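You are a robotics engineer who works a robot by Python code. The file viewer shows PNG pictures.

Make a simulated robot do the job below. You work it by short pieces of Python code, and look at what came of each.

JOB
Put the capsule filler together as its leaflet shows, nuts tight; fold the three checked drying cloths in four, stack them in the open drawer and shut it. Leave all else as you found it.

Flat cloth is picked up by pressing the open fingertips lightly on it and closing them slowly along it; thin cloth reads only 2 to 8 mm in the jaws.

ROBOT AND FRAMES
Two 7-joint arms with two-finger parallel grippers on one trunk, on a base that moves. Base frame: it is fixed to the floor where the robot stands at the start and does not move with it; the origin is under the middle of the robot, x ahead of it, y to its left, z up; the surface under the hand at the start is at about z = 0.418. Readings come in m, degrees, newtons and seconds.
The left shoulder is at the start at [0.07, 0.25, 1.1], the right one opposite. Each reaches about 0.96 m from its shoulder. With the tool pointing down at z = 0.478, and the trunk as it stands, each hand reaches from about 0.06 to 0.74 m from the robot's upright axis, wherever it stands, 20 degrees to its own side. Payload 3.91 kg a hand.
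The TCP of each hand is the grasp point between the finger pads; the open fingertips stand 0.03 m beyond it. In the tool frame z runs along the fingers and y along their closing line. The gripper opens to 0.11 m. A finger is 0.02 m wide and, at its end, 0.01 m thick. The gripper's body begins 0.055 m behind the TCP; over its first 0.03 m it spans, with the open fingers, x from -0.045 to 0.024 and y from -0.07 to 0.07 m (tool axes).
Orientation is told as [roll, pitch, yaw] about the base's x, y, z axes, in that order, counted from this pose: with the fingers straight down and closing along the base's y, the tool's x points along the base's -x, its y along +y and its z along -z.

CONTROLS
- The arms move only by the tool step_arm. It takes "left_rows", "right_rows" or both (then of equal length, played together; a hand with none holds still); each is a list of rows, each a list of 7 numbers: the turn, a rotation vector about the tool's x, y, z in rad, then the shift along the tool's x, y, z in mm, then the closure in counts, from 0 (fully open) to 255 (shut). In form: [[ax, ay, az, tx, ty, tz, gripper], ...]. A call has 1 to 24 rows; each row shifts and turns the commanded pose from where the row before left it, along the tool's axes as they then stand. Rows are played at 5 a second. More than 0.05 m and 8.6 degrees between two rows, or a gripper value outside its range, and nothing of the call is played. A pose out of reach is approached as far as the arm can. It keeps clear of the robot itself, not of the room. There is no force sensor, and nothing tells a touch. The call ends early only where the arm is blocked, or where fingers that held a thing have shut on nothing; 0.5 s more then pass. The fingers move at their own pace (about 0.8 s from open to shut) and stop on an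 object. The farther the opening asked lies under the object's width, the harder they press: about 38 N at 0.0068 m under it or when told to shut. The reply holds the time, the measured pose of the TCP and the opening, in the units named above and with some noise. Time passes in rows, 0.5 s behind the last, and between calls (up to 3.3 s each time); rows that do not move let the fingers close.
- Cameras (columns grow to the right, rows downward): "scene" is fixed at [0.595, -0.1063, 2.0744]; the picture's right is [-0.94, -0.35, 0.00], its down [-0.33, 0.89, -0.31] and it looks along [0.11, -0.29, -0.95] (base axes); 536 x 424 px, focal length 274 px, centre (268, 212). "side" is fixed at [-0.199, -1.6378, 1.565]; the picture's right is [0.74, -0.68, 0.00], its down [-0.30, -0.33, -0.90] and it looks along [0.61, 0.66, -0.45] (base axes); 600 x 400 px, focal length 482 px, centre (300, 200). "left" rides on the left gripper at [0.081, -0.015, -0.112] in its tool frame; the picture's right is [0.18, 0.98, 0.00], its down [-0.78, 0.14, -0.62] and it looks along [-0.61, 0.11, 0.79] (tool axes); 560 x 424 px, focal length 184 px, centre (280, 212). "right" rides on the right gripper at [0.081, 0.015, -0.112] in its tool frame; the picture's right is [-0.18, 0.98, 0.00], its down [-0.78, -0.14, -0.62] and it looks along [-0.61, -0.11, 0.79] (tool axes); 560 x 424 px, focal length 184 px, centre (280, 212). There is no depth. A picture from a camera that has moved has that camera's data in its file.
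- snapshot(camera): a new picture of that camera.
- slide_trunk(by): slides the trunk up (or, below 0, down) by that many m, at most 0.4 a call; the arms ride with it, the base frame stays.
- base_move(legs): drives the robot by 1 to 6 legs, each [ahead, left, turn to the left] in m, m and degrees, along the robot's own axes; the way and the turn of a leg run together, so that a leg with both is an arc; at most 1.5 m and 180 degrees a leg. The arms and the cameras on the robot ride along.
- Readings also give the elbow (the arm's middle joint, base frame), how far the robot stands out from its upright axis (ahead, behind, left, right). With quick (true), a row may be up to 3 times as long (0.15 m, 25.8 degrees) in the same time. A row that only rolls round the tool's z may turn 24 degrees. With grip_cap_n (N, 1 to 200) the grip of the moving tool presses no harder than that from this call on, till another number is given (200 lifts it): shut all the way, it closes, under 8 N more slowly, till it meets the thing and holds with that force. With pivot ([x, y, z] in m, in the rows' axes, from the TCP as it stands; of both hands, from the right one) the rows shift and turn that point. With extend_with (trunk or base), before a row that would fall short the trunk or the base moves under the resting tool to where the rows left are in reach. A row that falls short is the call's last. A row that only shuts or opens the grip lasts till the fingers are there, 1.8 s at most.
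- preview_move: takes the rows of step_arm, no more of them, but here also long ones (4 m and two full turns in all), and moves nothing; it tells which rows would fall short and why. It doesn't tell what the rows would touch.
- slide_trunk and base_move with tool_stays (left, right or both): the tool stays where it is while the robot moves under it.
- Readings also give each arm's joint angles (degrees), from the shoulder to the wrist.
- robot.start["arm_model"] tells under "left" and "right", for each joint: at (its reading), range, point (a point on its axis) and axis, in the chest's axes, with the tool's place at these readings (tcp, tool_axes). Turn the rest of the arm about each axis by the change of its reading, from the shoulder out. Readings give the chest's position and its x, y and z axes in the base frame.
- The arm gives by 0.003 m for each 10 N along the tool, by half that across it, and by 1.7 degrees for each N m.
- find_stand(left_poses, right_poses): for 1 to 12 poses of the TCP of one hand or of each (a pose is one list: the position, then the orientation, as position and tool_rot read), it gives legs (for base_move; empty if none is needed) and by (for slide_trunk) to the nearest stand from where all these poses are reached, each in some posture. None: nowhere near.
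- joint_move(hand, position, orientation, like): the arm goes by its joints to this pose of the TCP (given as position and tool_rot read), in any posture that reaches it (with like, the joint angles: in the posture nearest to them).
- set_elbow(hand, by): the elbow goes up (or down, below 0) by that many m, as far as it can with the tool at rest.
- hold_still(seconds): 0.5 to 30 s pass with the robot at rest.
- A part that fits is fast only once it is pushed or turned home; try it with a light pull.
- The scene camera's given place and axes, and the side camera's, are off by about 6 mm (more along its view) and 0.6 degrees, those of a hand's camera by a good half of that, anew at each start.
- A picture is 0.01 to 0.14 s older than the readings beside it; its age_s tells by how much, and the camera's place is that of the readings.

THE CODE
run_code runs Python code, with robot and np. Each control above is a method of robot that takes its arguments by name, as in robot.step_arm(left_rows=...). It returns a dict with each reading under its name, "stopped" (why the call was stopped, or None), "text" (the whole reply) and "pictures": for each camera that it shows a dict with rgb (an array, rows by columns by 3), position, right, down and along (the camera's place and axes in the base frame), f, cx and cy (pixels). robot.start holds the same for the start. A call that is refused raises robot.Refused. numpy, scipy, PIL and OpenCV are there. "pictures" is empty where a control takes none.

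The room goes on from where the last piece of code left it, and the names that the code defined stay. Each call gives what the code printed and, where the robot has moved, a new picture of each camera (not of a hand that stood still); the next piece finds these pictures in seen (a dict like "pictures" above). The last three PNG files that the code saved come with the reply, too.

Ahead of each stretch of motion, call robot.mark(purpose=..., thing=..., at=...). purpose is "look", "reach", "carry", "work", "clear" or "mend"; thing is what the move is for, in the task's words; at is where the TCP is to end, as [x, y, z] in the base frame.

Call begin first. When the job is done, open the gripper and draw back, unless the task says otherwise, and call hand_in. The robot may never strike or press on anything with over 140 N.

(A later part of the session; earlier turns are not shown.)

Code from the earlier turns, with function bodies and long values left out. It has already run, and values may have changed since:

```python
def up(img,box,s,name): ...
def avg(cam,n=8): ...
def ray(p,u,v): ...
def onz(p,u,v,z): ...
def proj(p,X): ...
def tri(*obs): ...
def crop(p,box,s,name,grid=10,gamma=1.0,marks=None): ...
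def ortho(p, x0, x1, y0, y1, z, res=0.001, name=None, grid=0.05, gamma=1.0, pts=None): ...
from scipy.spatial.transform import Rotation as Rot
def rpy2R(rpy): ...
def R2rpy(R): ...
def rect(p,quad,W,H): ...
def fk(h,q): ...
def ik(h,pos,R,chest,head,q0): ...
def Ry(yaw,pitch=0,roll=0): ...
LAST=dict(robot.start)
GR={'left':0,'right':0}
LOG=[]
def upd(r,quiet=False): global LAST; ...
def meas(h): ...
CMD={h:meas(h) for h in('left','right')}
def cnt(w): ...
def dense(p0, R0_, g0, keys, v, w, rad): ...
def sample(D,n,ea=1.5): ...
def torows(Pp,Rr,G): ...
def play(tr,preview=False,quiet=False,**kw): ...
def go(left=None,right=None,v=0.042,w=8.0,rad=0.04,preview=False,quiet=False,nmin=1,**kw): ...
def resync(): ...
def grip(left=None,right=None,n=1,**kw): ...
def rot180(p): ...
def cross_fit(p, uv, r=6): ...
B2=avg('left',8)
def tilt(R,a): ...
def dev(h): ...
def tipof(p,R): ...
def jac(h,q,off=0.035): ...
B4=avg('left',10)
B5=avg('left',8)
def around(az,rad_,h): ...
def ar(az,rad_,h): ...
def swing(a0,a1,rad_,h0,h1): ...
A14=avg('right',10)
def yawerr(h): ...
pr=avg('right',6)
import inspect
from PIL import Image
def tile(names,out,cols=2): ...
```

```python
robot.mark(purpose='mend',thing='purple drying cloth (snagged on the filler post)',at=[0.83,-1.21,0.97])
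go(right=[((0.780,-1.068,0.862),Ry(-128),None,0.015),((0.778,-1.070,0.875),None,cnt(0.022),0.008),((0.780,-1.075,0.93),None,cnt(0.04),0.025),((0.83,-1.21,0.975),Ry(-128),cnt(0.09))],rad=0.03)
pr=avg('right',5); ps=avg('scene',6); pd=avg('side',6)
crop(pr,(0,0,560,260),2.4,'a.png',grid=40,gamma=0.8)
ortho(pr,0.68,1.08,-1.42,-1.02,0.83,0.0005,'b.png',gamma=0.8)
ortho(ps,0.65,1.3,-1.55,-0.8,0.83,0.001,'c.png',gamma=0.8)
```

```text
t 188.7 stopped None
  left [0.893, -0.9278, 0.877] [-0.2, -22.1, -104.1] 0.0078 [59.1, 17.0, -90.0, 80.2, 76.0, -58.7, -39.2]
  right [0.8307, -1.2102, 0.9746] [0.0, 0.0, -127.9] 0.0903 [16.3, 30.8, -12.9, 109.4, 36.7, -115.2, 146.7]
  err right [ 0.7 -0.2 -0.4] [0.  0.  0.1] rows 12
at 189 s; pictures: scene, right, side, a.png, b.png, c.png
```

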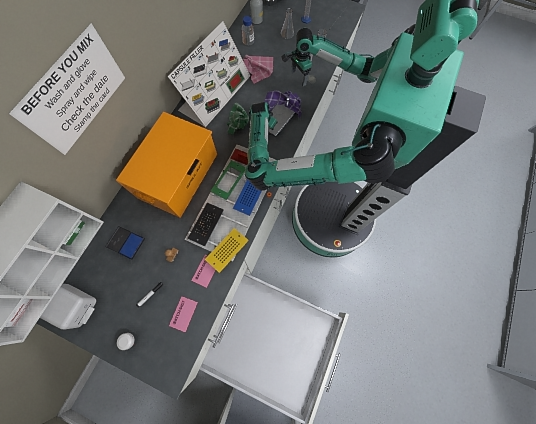

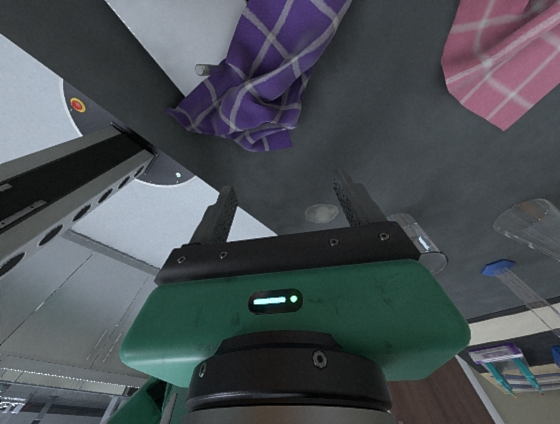

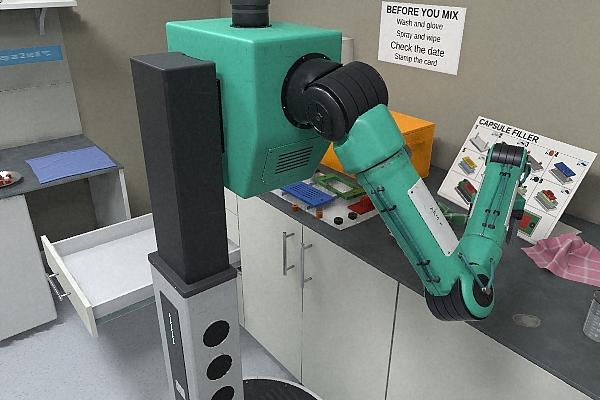

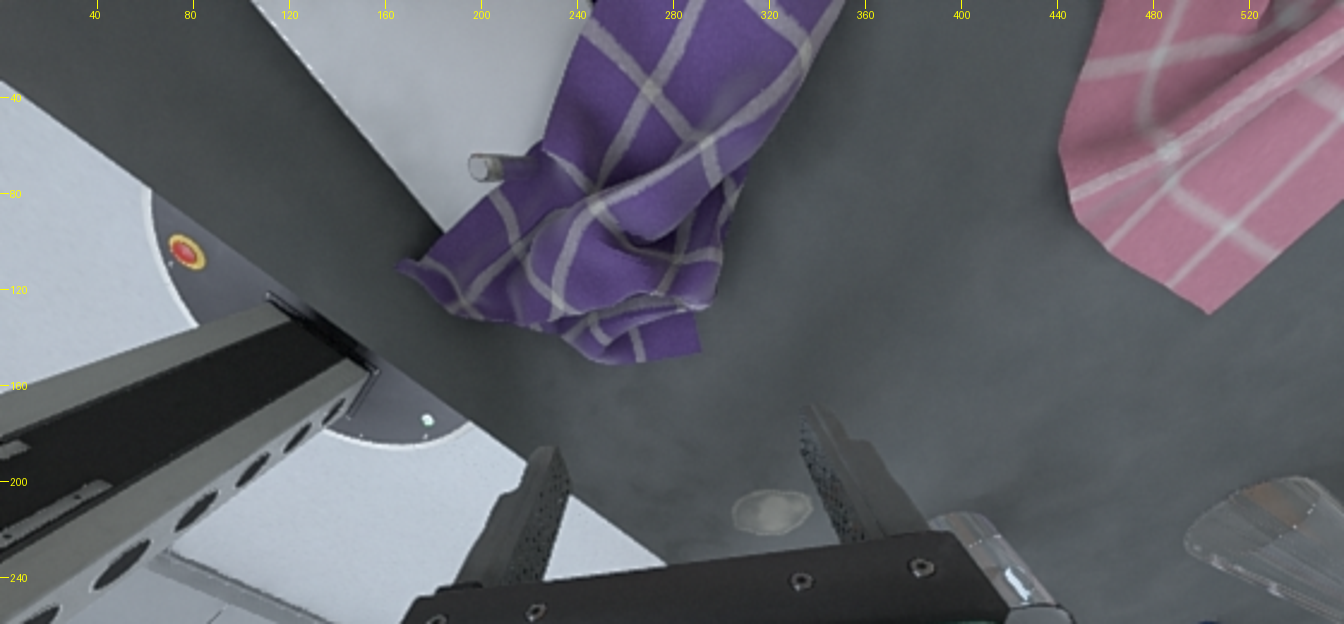

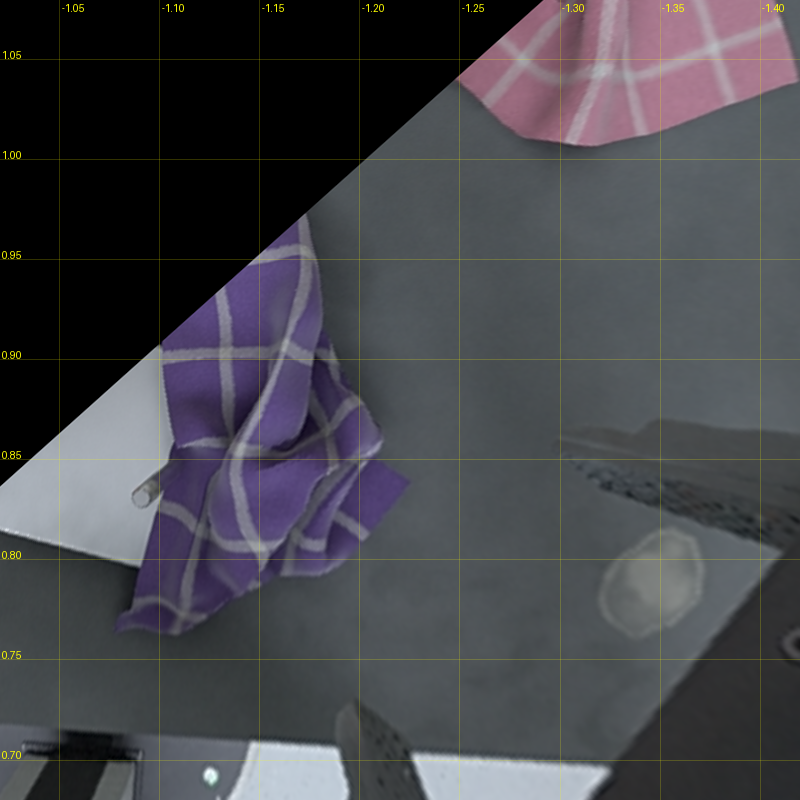

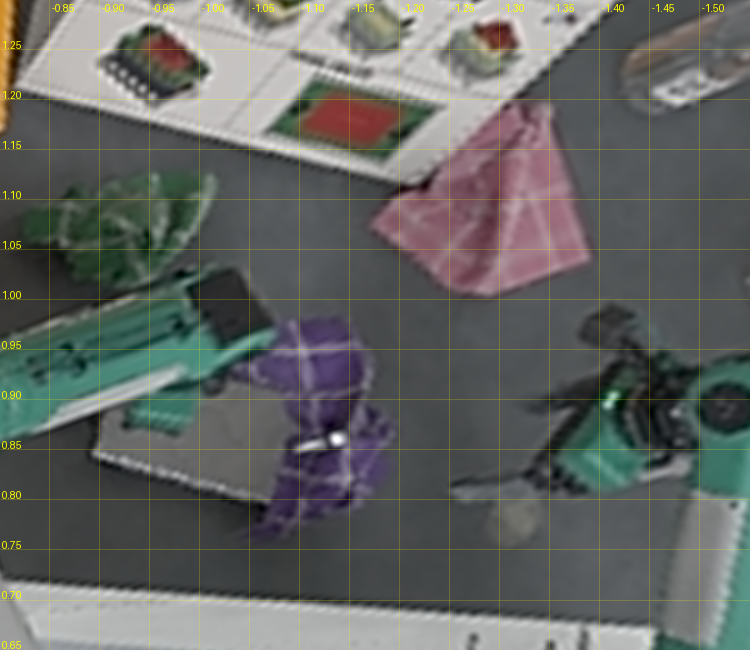

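```python
crop(pr,(160,50,330,170),7,'a.png',grid=10,gamma=0.7)
ortho(pr,0.74,0.92,-1.27,-1.07,0.82,0.0002,'b.png',grid=0.02,gamma=0.7)
```

```text
at 189 s; pictures: a.png, b.png
```

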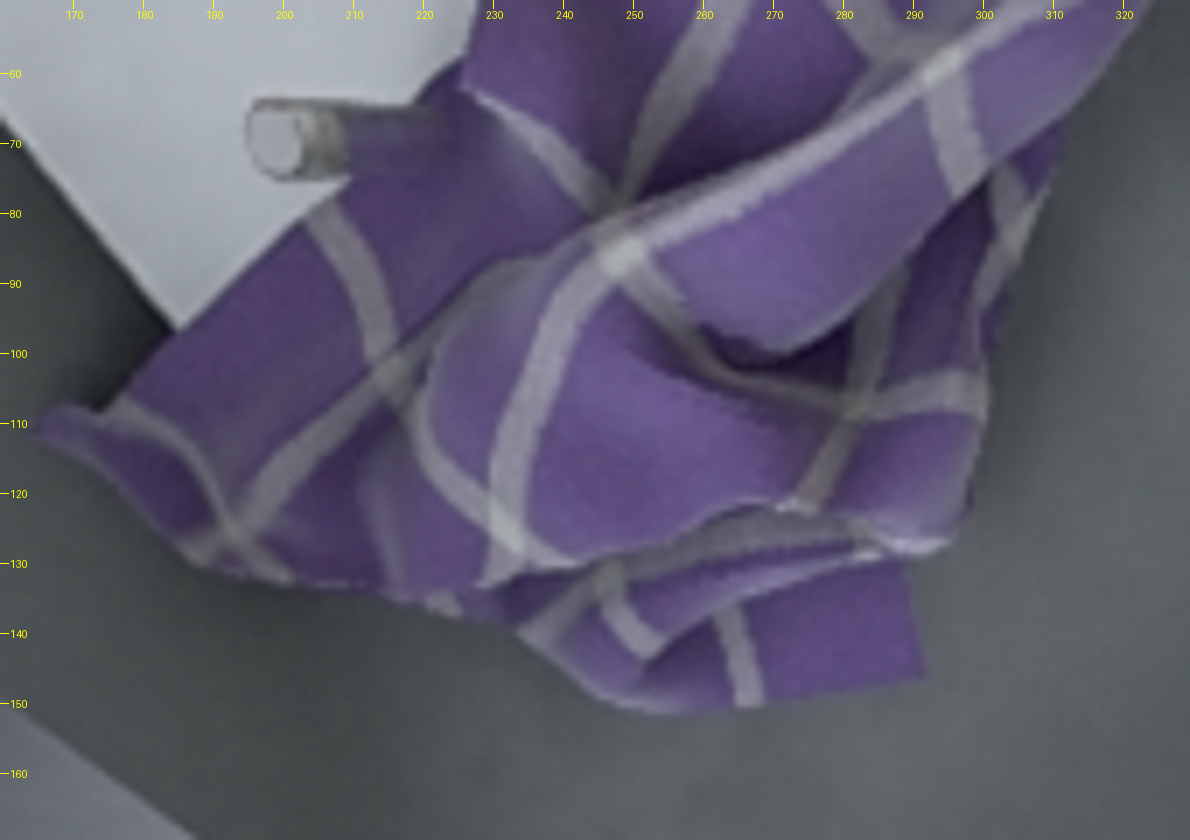

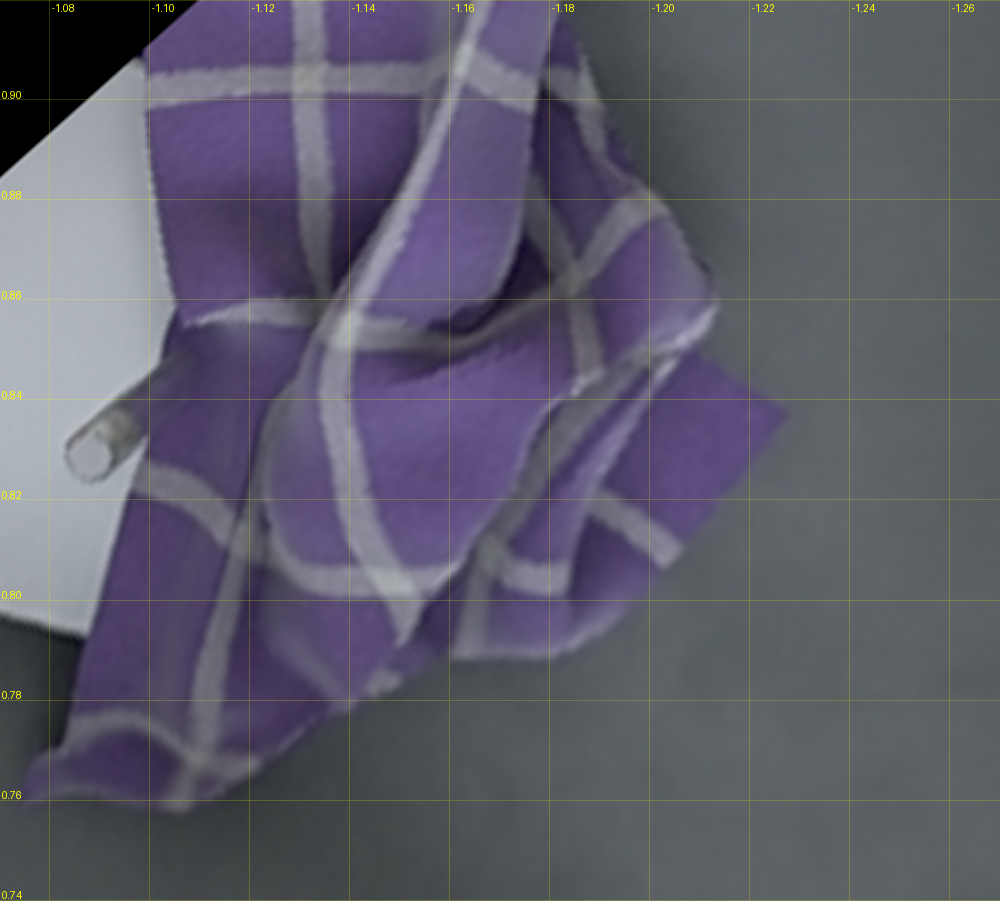

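```python
robot.mark(purpose='mend',thing='purple drying cloth (far corner)',at=[0.817,-1.201,0.853])
go(right=[((0.817,-1.201,0.88),Ry(-130),cnt(0.06)),((0.817,-1.201,0.853),None,None,0.015)])
print(dev('right'))
pr=avg('right',4); crop(pr,(180,100,400,250),5,'a.png',grid=20,gamma=0.7)
```

```text
t 190.3 stopped None
  left [0.893, -0.9278, 0.877] [-0.2, -22.1, -104.1] 0.0078 [59.1, 16.9, -89.9, 80.1, 76.1, -58.8, -39.2]
  right [0.8172, -1.2007, 0.8543] [0.1, 0.2, -129.8] 0.0603 [8.4, 28.4, -16.2, 100.6, 29.8, -99.3, 145.4]
  err right [0.2 0.3 1.3] [ 0.09 -0.21  0.2 ] rows 6
[0.2 0.3 1.3]
at 190 s; pictures: scene, right, side, a.png
```

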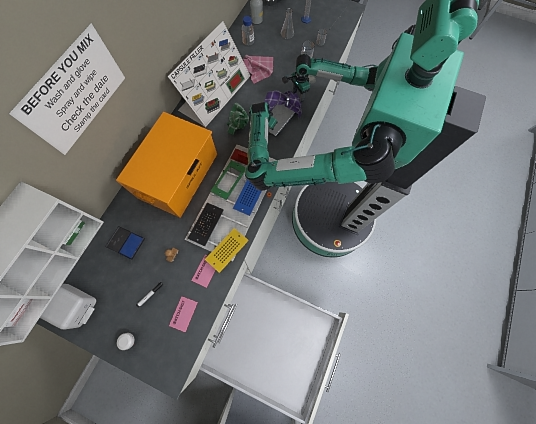

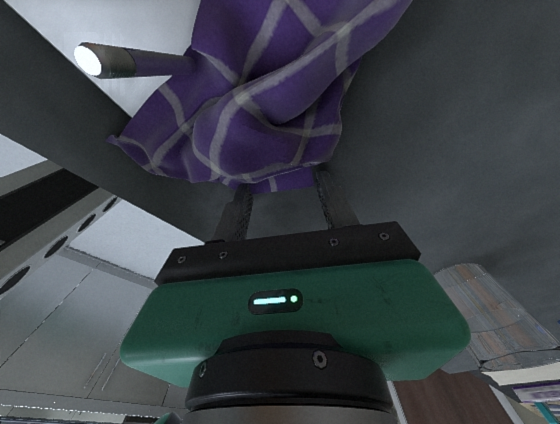

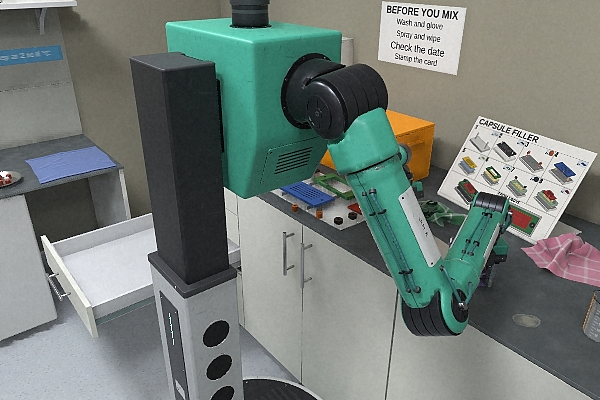

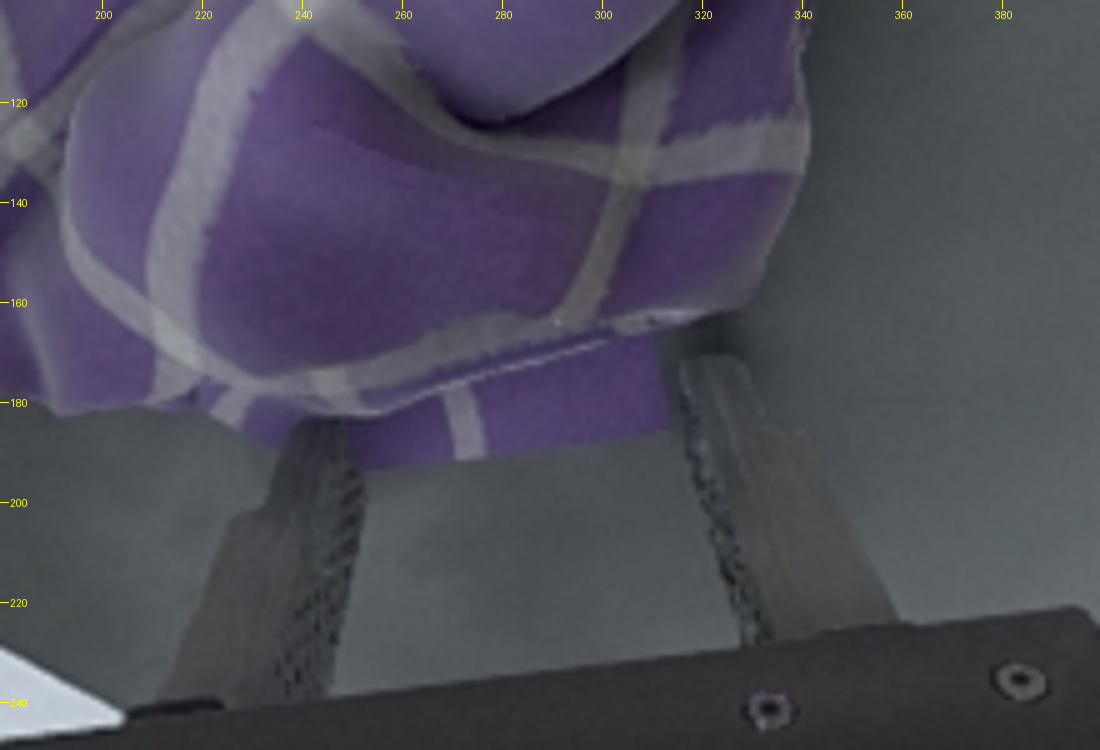

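```python
go(right=[((0.817,-1.201,0.852),None,255)],nmin=4)
grip(right=255)
pr=avg('right',4); crop(pr,(180,100,400,250),5,'a.png',grid=20,gamma=0.7); print(dev('right'))
```

```text
t 197.3 stopped None
  left [0.893, -0.9278, 0.8769] [-0.2, -22.1, -104.1] 0.0078 [59.1, 16.9, -89.9, 80.1, 76.1, -58.8, -39.2]
  right [0.8176, -1.2005, 0.854] [0.0, 0.4, -129.9] 0.0081 [8.4, 28.2, -16.0, 100.4, 30.0, -99.3, 145.3]
  err right [0.6 0.5 2. ] [ 0.31 -0.26  0.1 ] rows 4
t 197.6 stopped None
  left [0.893, -0.9278, 0.8769] [-0.2, -22.1, -104.1] 0.0078 [59.1, 16.9, -89.9, 80.1, 76.1, -58.8, -39.2]
  right [0.8176, -1.2005, 0.854] [0.0, 0.4, -129.9] 0.0081 [8.4, 28.2, -16.0, 100.4, 30.0, -99.3, 145.3]
[0.6 0.5 2. ]
at 198 s; pictures: scene, right, side, a.png
```

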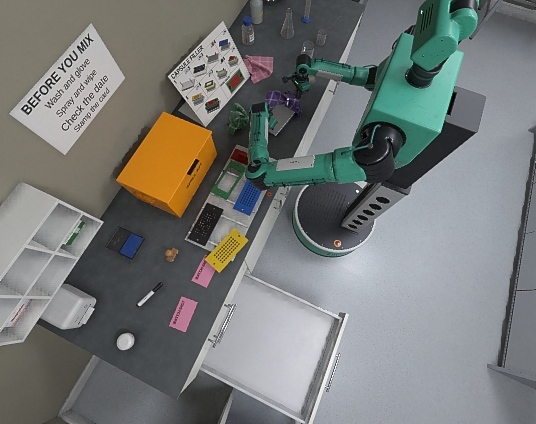

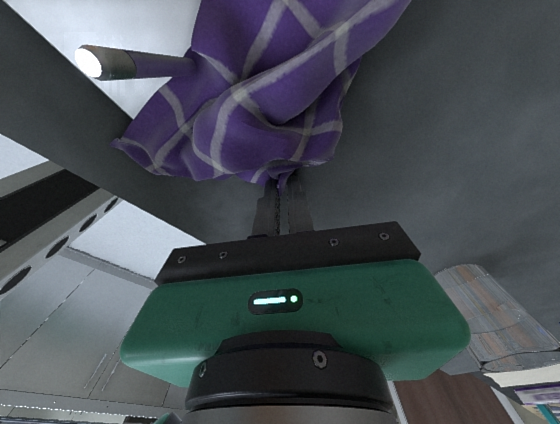

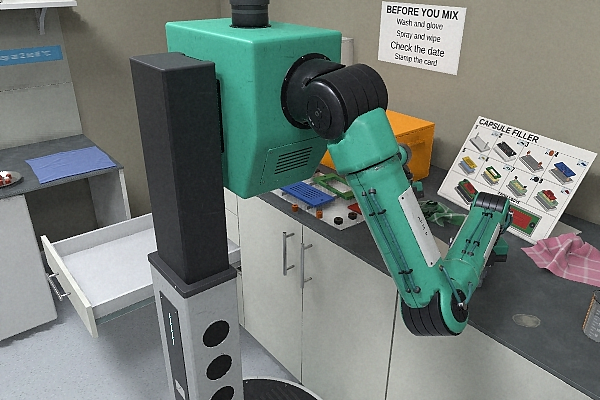

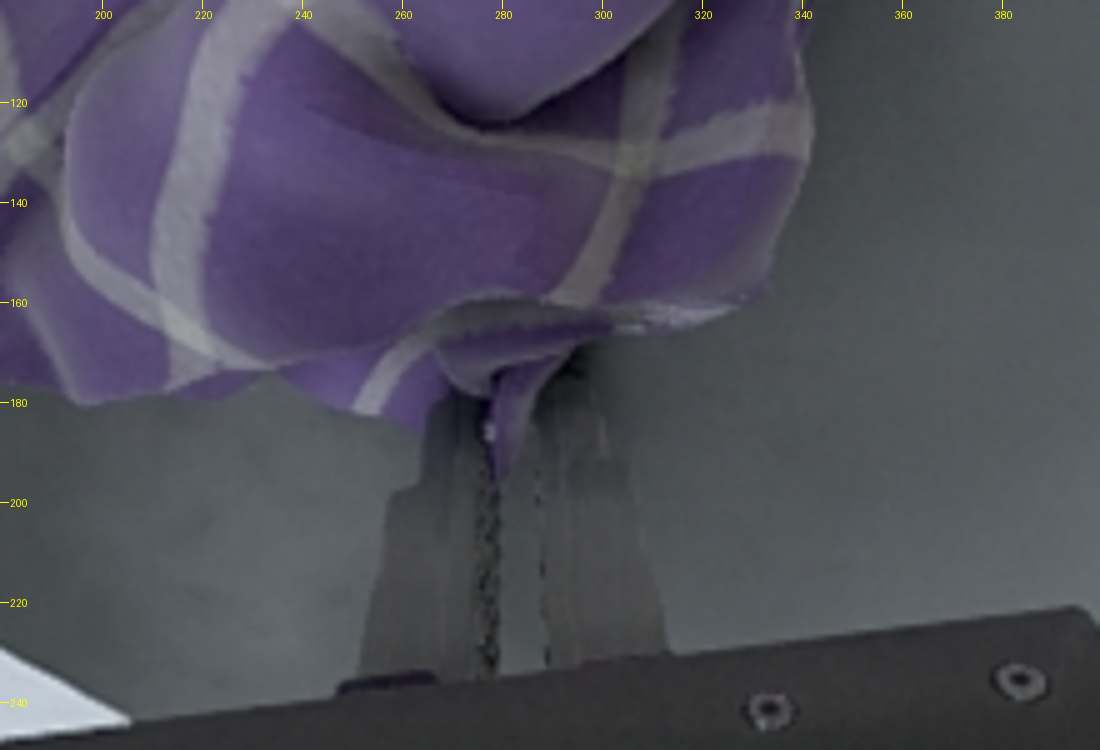

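```python
p2=np.array([0.847,-1.105,0]); dd=np.array([-0.242,-0.970,0])
def Rw(yaw,t=15):
    a=np.cross([0,0,-1.],dd); a/=np.linalg.norm(a)
    return Rot.from_rotvec(a*np.radians(t)).as_matrix()@Ry(yaw)
def Pw(s,z): return p2+dd*s+np.array([0,0,z])
print(Rw(0)[:,2])
robot.mark(purpose='mend',thing='purple drying cloth (draw out)',at=list(Pw(0.205,0.86)))
go(right=[(Pw(0.115,0.866),Rw(-128,3),None,0.02),(Pw(0.205,0.860),Rw(-120,15),None,0.025)])
print(dev('right'),dev('left'))
pr=avg('right',4); crop(pr,(0,0,560,260),2.4,'a.png',grid=40,gamma=0.8)
```

```text
[-0.0627 -0.2511 -0.9659]
t 199.5 stopped None
  left [0.893, -0.9278, 0.8769] [-0.2, -22.1, -104.1] 0.0078 [59.1, 17.0, -89.9, 80.2, 76.0, -58.7, -39.2]
  right [0.7984, -1.3036, 0.8604] [4.2, -14.5, -120.5] 0.0024 [9.0, 38.9, -19.6, 98.8, 26.4, -100.7, 135.2]
  err right [1.  0.2 0.4] [-0.07  0.07  0.03] rows 7
[1.01 0.25 0.4 ] [-0.2034 -0.1408 -0.5514]
at 200 s; pictures: scene, right, side, a.png
```

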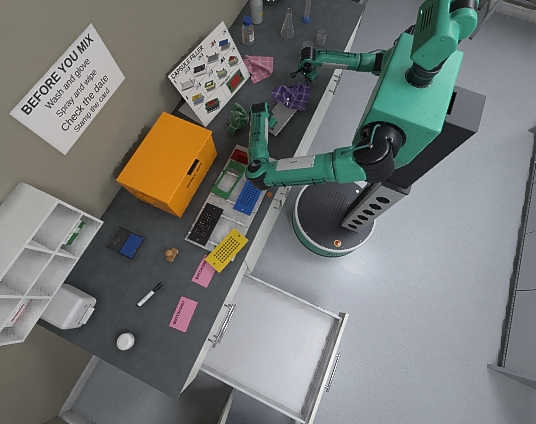

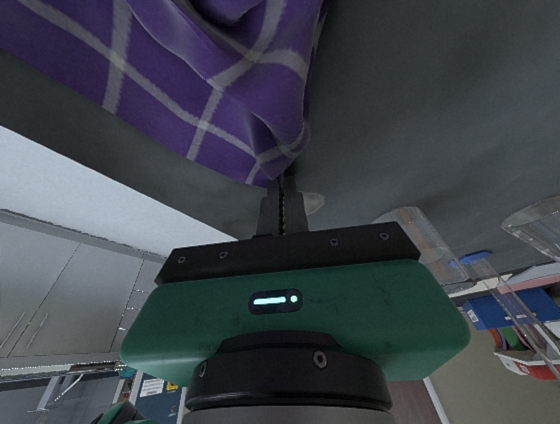

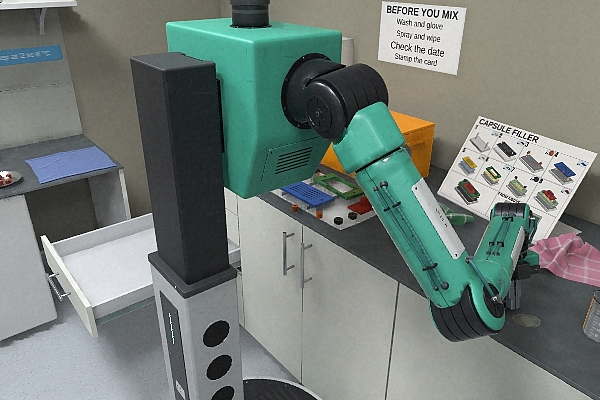

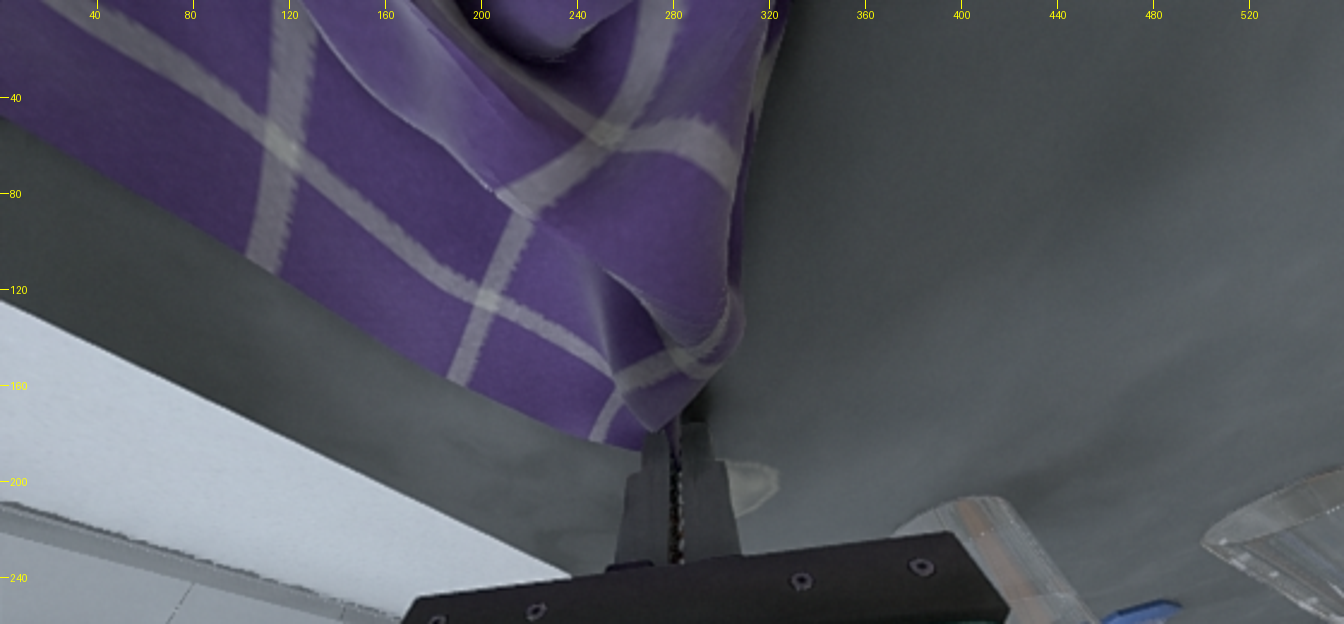

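```python
def roll(h,deg,step=22.0,quiet=False,**kw):
    # deg > 0: counter-clockwise seen from above (tool pointing down)
    n=int(np.ceil(abs(deg)/step)); a=-np.radians(deg)/n
    rows=[[0,0,float(a),0,0,0,float(GR[h])] for i in range(n)]
    r=robot.step_arm(**{h+'_rows':rows},**kw)
    CMD[h]=(CMD[h][0],CMD[h][1]@Rot.from_rotvec([0,0,a*n]).as_matrix()); upd(r,quiet)
    if r['stopped']: print('STOPPED',r['text']); resync()
    return r
robot.mark(purpose='mend',thing='purple drying cloth (wind on fingers)',at=list(Pw(0.205,0.855)))
yaw=-104
go(right=[(Pw(0.205,0.855),Rw(yaw),None)],quiet=True)
roll('right',110); yaw+=110
print(dev('right'),yawerr('right'),dev('left'))
pr=avg('right',4); crop(pr,(0,0,560,260),2.4,'a.png',grid=40,gamma=0.8)
pd=avg('side',4); crop(pd,(440,220,600,380),6,'b.png',grid=20,gamma=0.8)
```

```text
t 202.2 stopped None
  left [0.893, -0.9278, 0.8769] [-0.2, -22.1, -104.1] 0.0078 [59.1, 17.0, -89.9, 80.3, 76.0, -58.8, -39.1]
  right [0.7983, -1.3029, 0.8554] [-14.2, 4.9, 5.5] 0.0024 [23.5, 54.1, -48.0, 98.5, 43.1, -88.7, 25.5]
[0.91 0.95 0.4 ] [-0.0503 -0.1862  0.1361] [-0.2034 -0.1408 -0.5514]
at 202 s; pictures: scene, right, side, a.png, b.png
```

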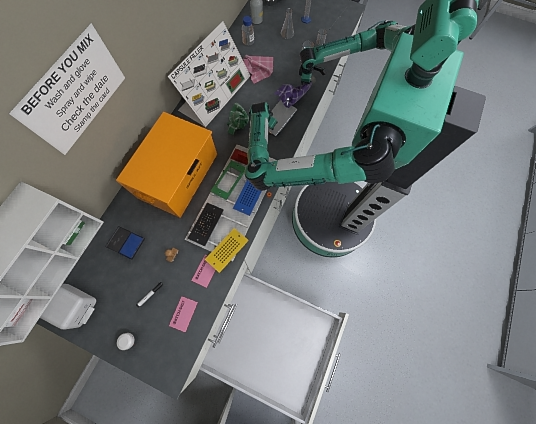

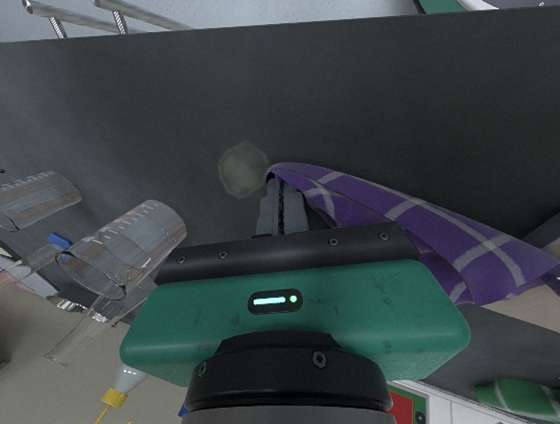

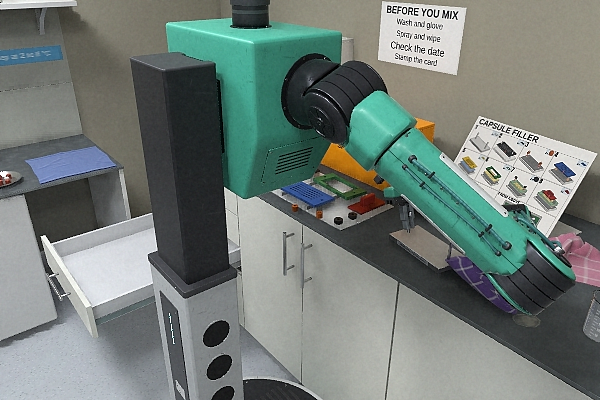

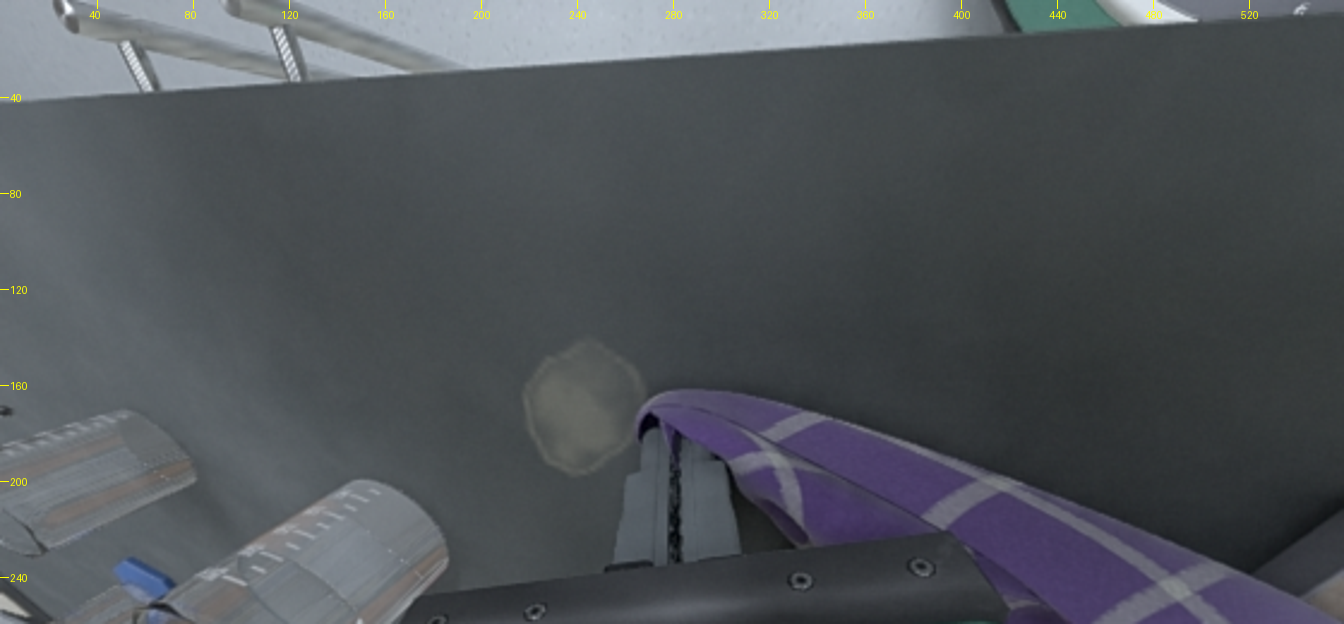

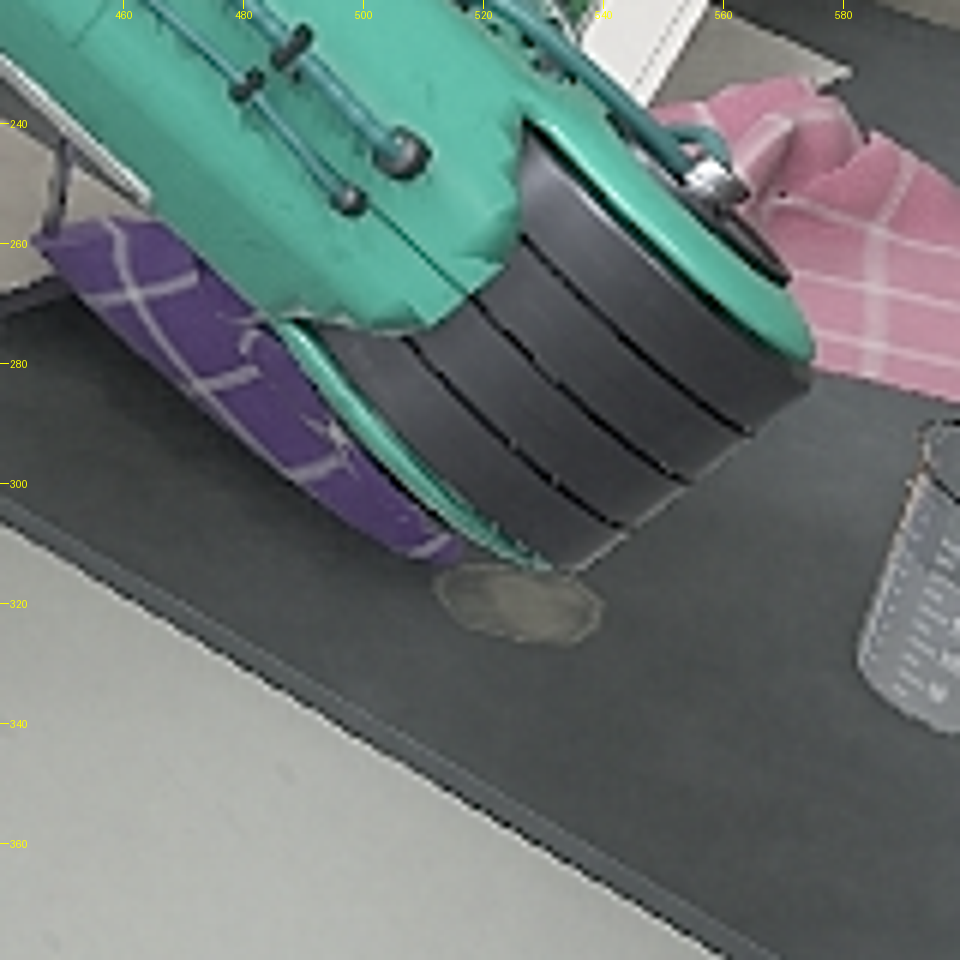

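```python
yaw+=12
go(right=[(Pw(0.205,0.8525),Rw(yaw),None)],quiet=True)
roll('right',66); yaw+=66
print(yaw,dev('right'),yawerr('right'),dev('left'),yawerr('left'))
pr=avg('right',4); crop(pr,(140,80,420,260),4,'a.png',grid=40,gamma=0.8)
```

```text
t 204.5 stopped None
  left [0.892, -0.9287, 0.877] [-0.2, -22.2, -104.2] 0.0078 [59.1, 16.8, -90.0, 80.2, 75.9, -58.8, -39.0]
  right [0.8, -1.2976, 0.8546] [1.6, 14.3, 83.9] 0.0024 [33.4, 57.7, -62.7, 98.5, 48.7, -83.0, -46.8]
84 [2.61 6.25 2.1 ] [ 0.4938 -0.5745 -0.2433] [-1.2034 -1.0408 -0.4514] [-0.1488  0.2284 -0.2752]
at 205 s; pictures: scene, right, side, a.png
```

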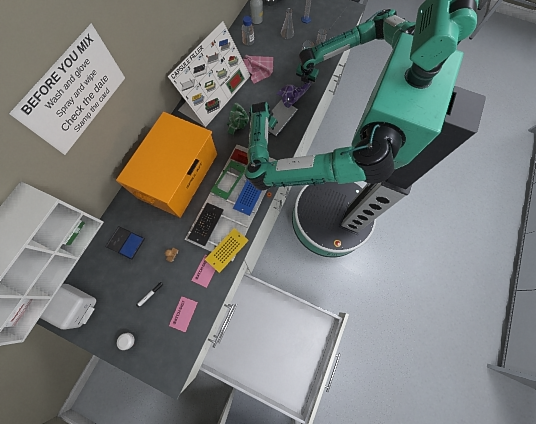

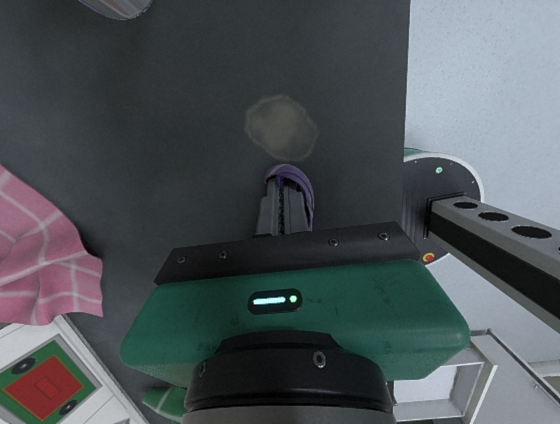

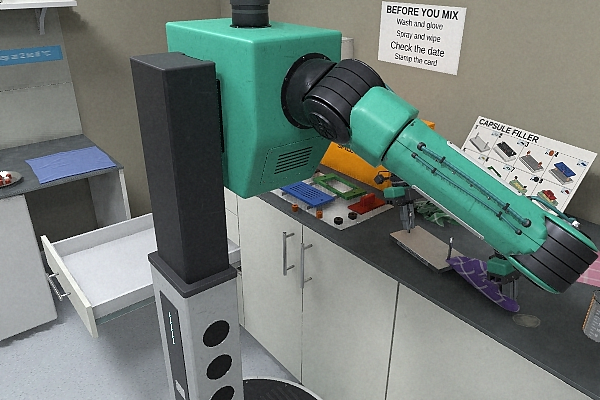

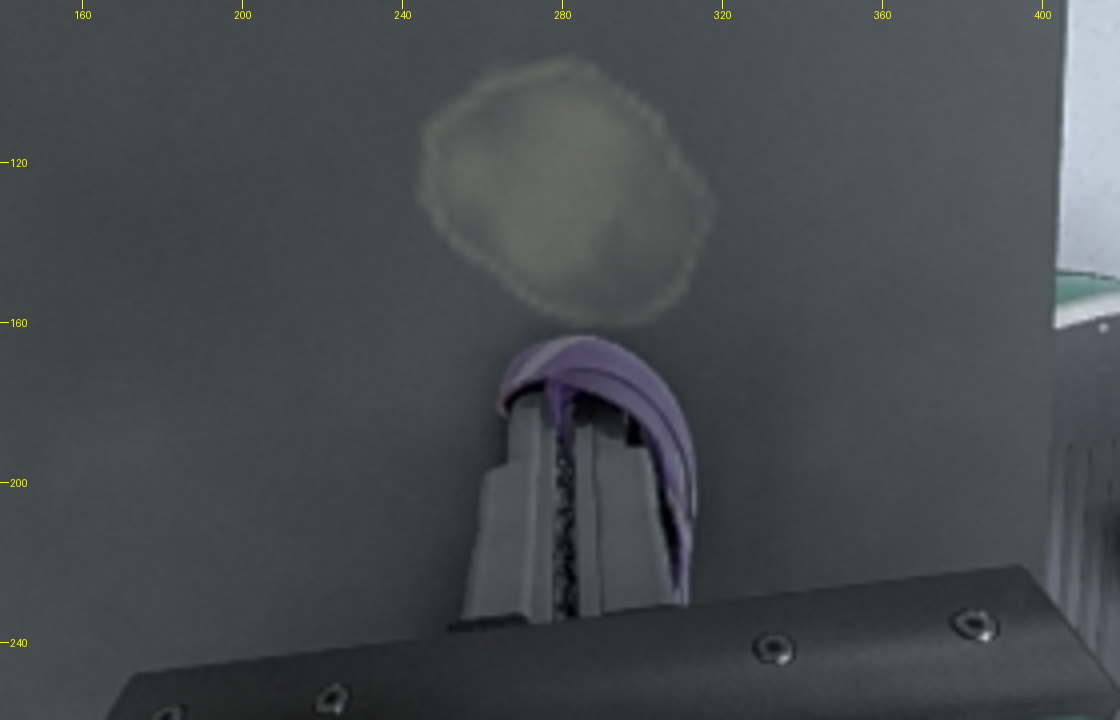

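```python
def lag(h): 
    e=yawerr(h); return (CMD[h][1].T@e).round(2)
yaw0=yaw; yaw+=104
go(right=[(Pw(0.190,0.853),Rw(yaw0+52),None),(Pw(0.174,0.853),Rw(yaw),None)])
print(yaw,dev('right'),lag('right'),dev('left'),yawerr('left'))
pr=avg('right',4); crop(pr,(0,0,560,260),2.4,'a.png',grid=40,gamma=0.8)
pd=avg('side',4); crop(pd,(380,180,560,340),6,'b.png',grid=20,gamma=0.8)
```

```text
t 208.1 stopped None
  left [0.8914, -0.9306, 0.8771] [-0.2, -22.3, -104.3] 0.0078 [59.0, 16.6, -90.0, 80.2, 76.0, -58.7, -39.1]
  right [0.8085, -1.2677, 0.8571] [13.9, -4.9, -173.1] 0.0024 [45.4, 56.5, -78.2, 99.0, 52.3, -80.7, -143.6]
  err right [3.6 6.1 4.1] [ 0.13 -0.65 -0.42] rows 15
188 [3.608 6.08  4.1  ] [0.09 0.55 0.56] [-1.8034 -2.9408 -0.3514] [-0.2456  0.253  -0.3754]
at 208 s; pictures: scene, right, side, a.png, b.png
```

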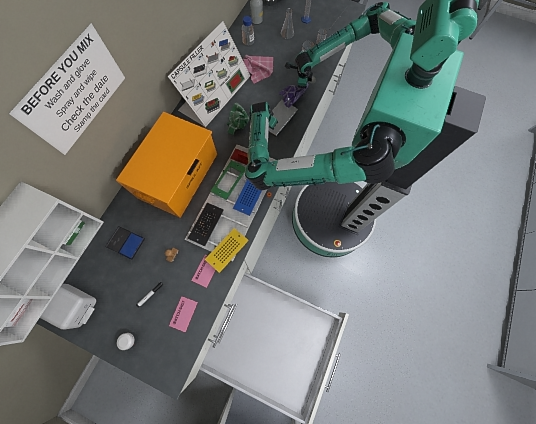

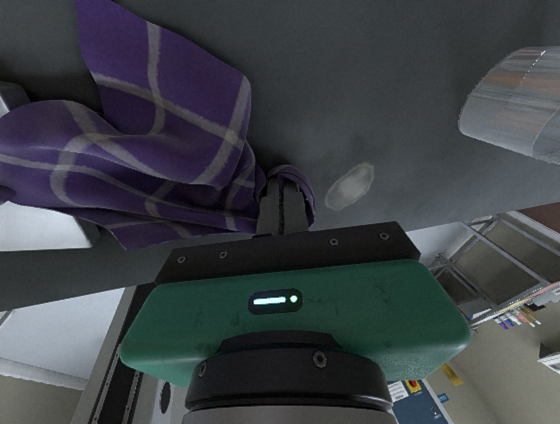

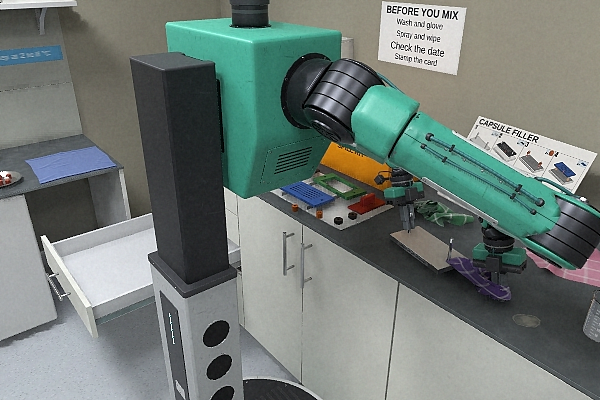

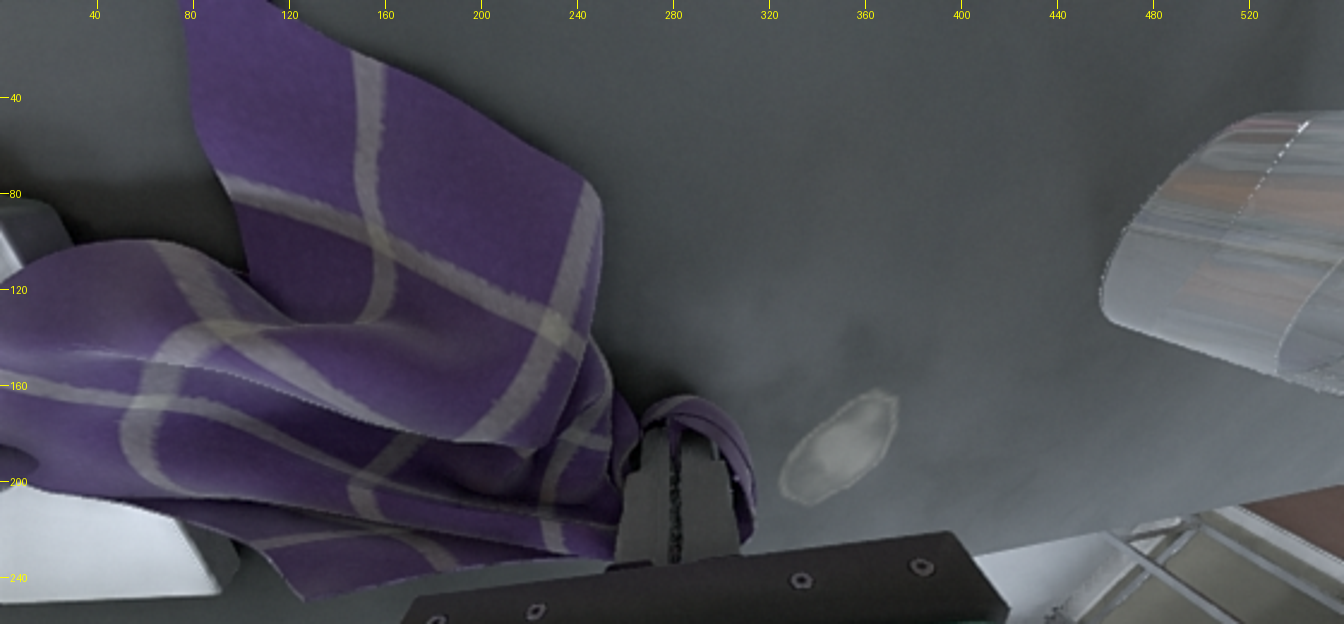

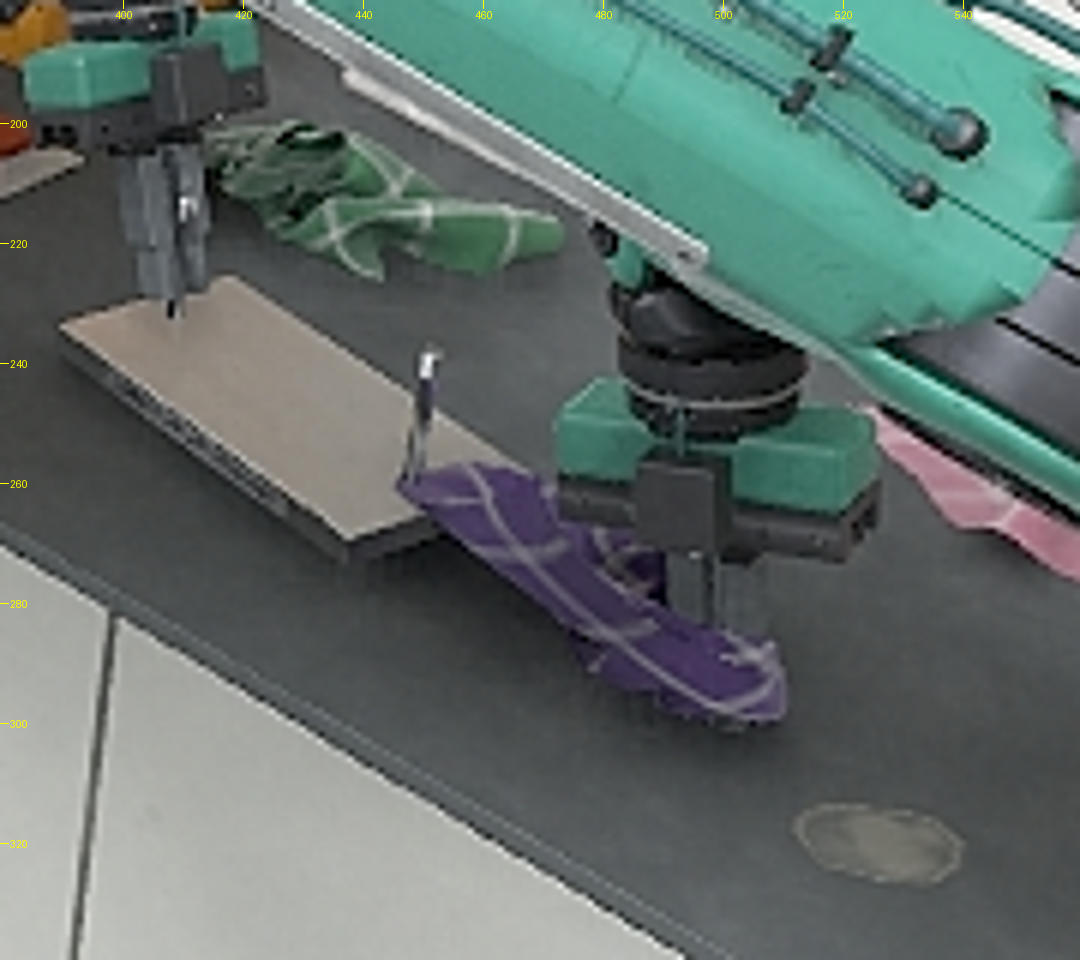

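```python
robot.mark(purpose='mend',thing='purple drying cloth (pull off the post)',at=list(Pw(0.22,0.855)))
s=0.174; L0=CMD['left'][0].copy(); sl=0.0
def rep():
    dr=dev('right'); dl=dev('left')
    print('s %.3f sl %.3f | R along %.1f'%(s,sl,-dr@dd),dr.round(1),lag('right'),LAST['right_gripper_width'],'| L along %.1f'%(dl@dd),dl.round(1),yawerr('left').round(1),LAST['left_gripper_width'])
    return -dr@dd,dl@dd
prev=rep()
for i in range(4):
    s+=0.007; sl+=0.005
    r=go(right=[(Pw(s,0.853),None,None)],left=[(L0-dd*sl,None,None)],nmin=2,quiet=True)
    cur=rep()
    if r['stopped'] or cur[0]<prev[0]-1 or abs(lag('right')[2])>2.8: break
    prev=cur
pd=avg('side',4); crop(pd,(380,180,560,340),6,'b.png',grid=20,gamma=0.8)
```

```text
s 0.174 sl 0.000 | R along 6.8 [3.6 6.1 4.1] [0.09 0.55 0.56] 0.0024 | L along 3.3 [-1.8 -2.9 -0.4] [-0.2  0.3 -0.4] 0.0078
s 0.181 sl 0.005 | R along 10.2 [4.3 9.5 3.9] [0.68 0.77 0.51] 0.0024 | L along 7.9 [-2.9 -7.4 -0.4] [-0.6  0.4 -0.4] 0.0078
s 0.188 sl 0.010 | R along 12.2 [ 4.8 11.4  4.2] [0.89 0.74 0.61] 0.0021 | L along 12.2 [ -4.4 -11.4  -0.7] [-1.3  0.5 -0.7] 0.0078
s 0.195 sl 0.015 | R along 16.3 [ 5.4 15.4  3.9] [1.1  0.82 0.73] 0.0021 | L along 15.7 [ -5.8 -14.7  -0.5] [-1.6  0.6 -0.7] 0.0078
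STOPPED time_s: 211.9
left_position: [0.8984, -0.9083, 0.8767]
left_tool_rot: [-0.2, -22.1, -104.1]
left_gripper_width: 0.0
left_joint angles: [58.9, 19.3, -89.5, 81.2, 76.6, -58.8, -40.6]
left_elbow: [0.7689, -0.5101, 1.1512]
right_position: [0.7993, -1.2995, 0.8576]
right_tool_rot: [13.6, -5.1, -172.5]
right_gripper_width: 0.0024
right_joint angles: [44.7, 60.0, -77.9, 98.8, 53.3, -78.2, -147.1]
right_elbow: [0.5311, -1.4461, 1.1979]
left joints allow a turn about the tool's z of: [130.0, -220.0]
right joints allow a turn about the tool's z of: [360.0, -30.0]
trunk travel left (down, up): [-0.784, 0.156]
robot x, y, heading: [0.3458, -0.8466, -3.9]
stands out: [0.62, 0.29, 0.43, 0.66]
chest position: [0.3501, -0.8467, 1.3486]
chest axes: [[0.9977, -0.0684, -0.0035], [0.0684, 0.9977, 0.0011], [0.0034, -0.0014, 1.0]]
stopped in row 2 (left hand): the held thing left the tool; the commanded pose is now the measured one
s 0.202 sl 0.020 | R along 0.0 [0. 0. 0.] [0. 0. 0.] 0.0024 | L along 0.0 [0. 0. 0.] [0. 0. 0.] 0.0
at 212 s; pictures: scene, right, left, side, b.png
```

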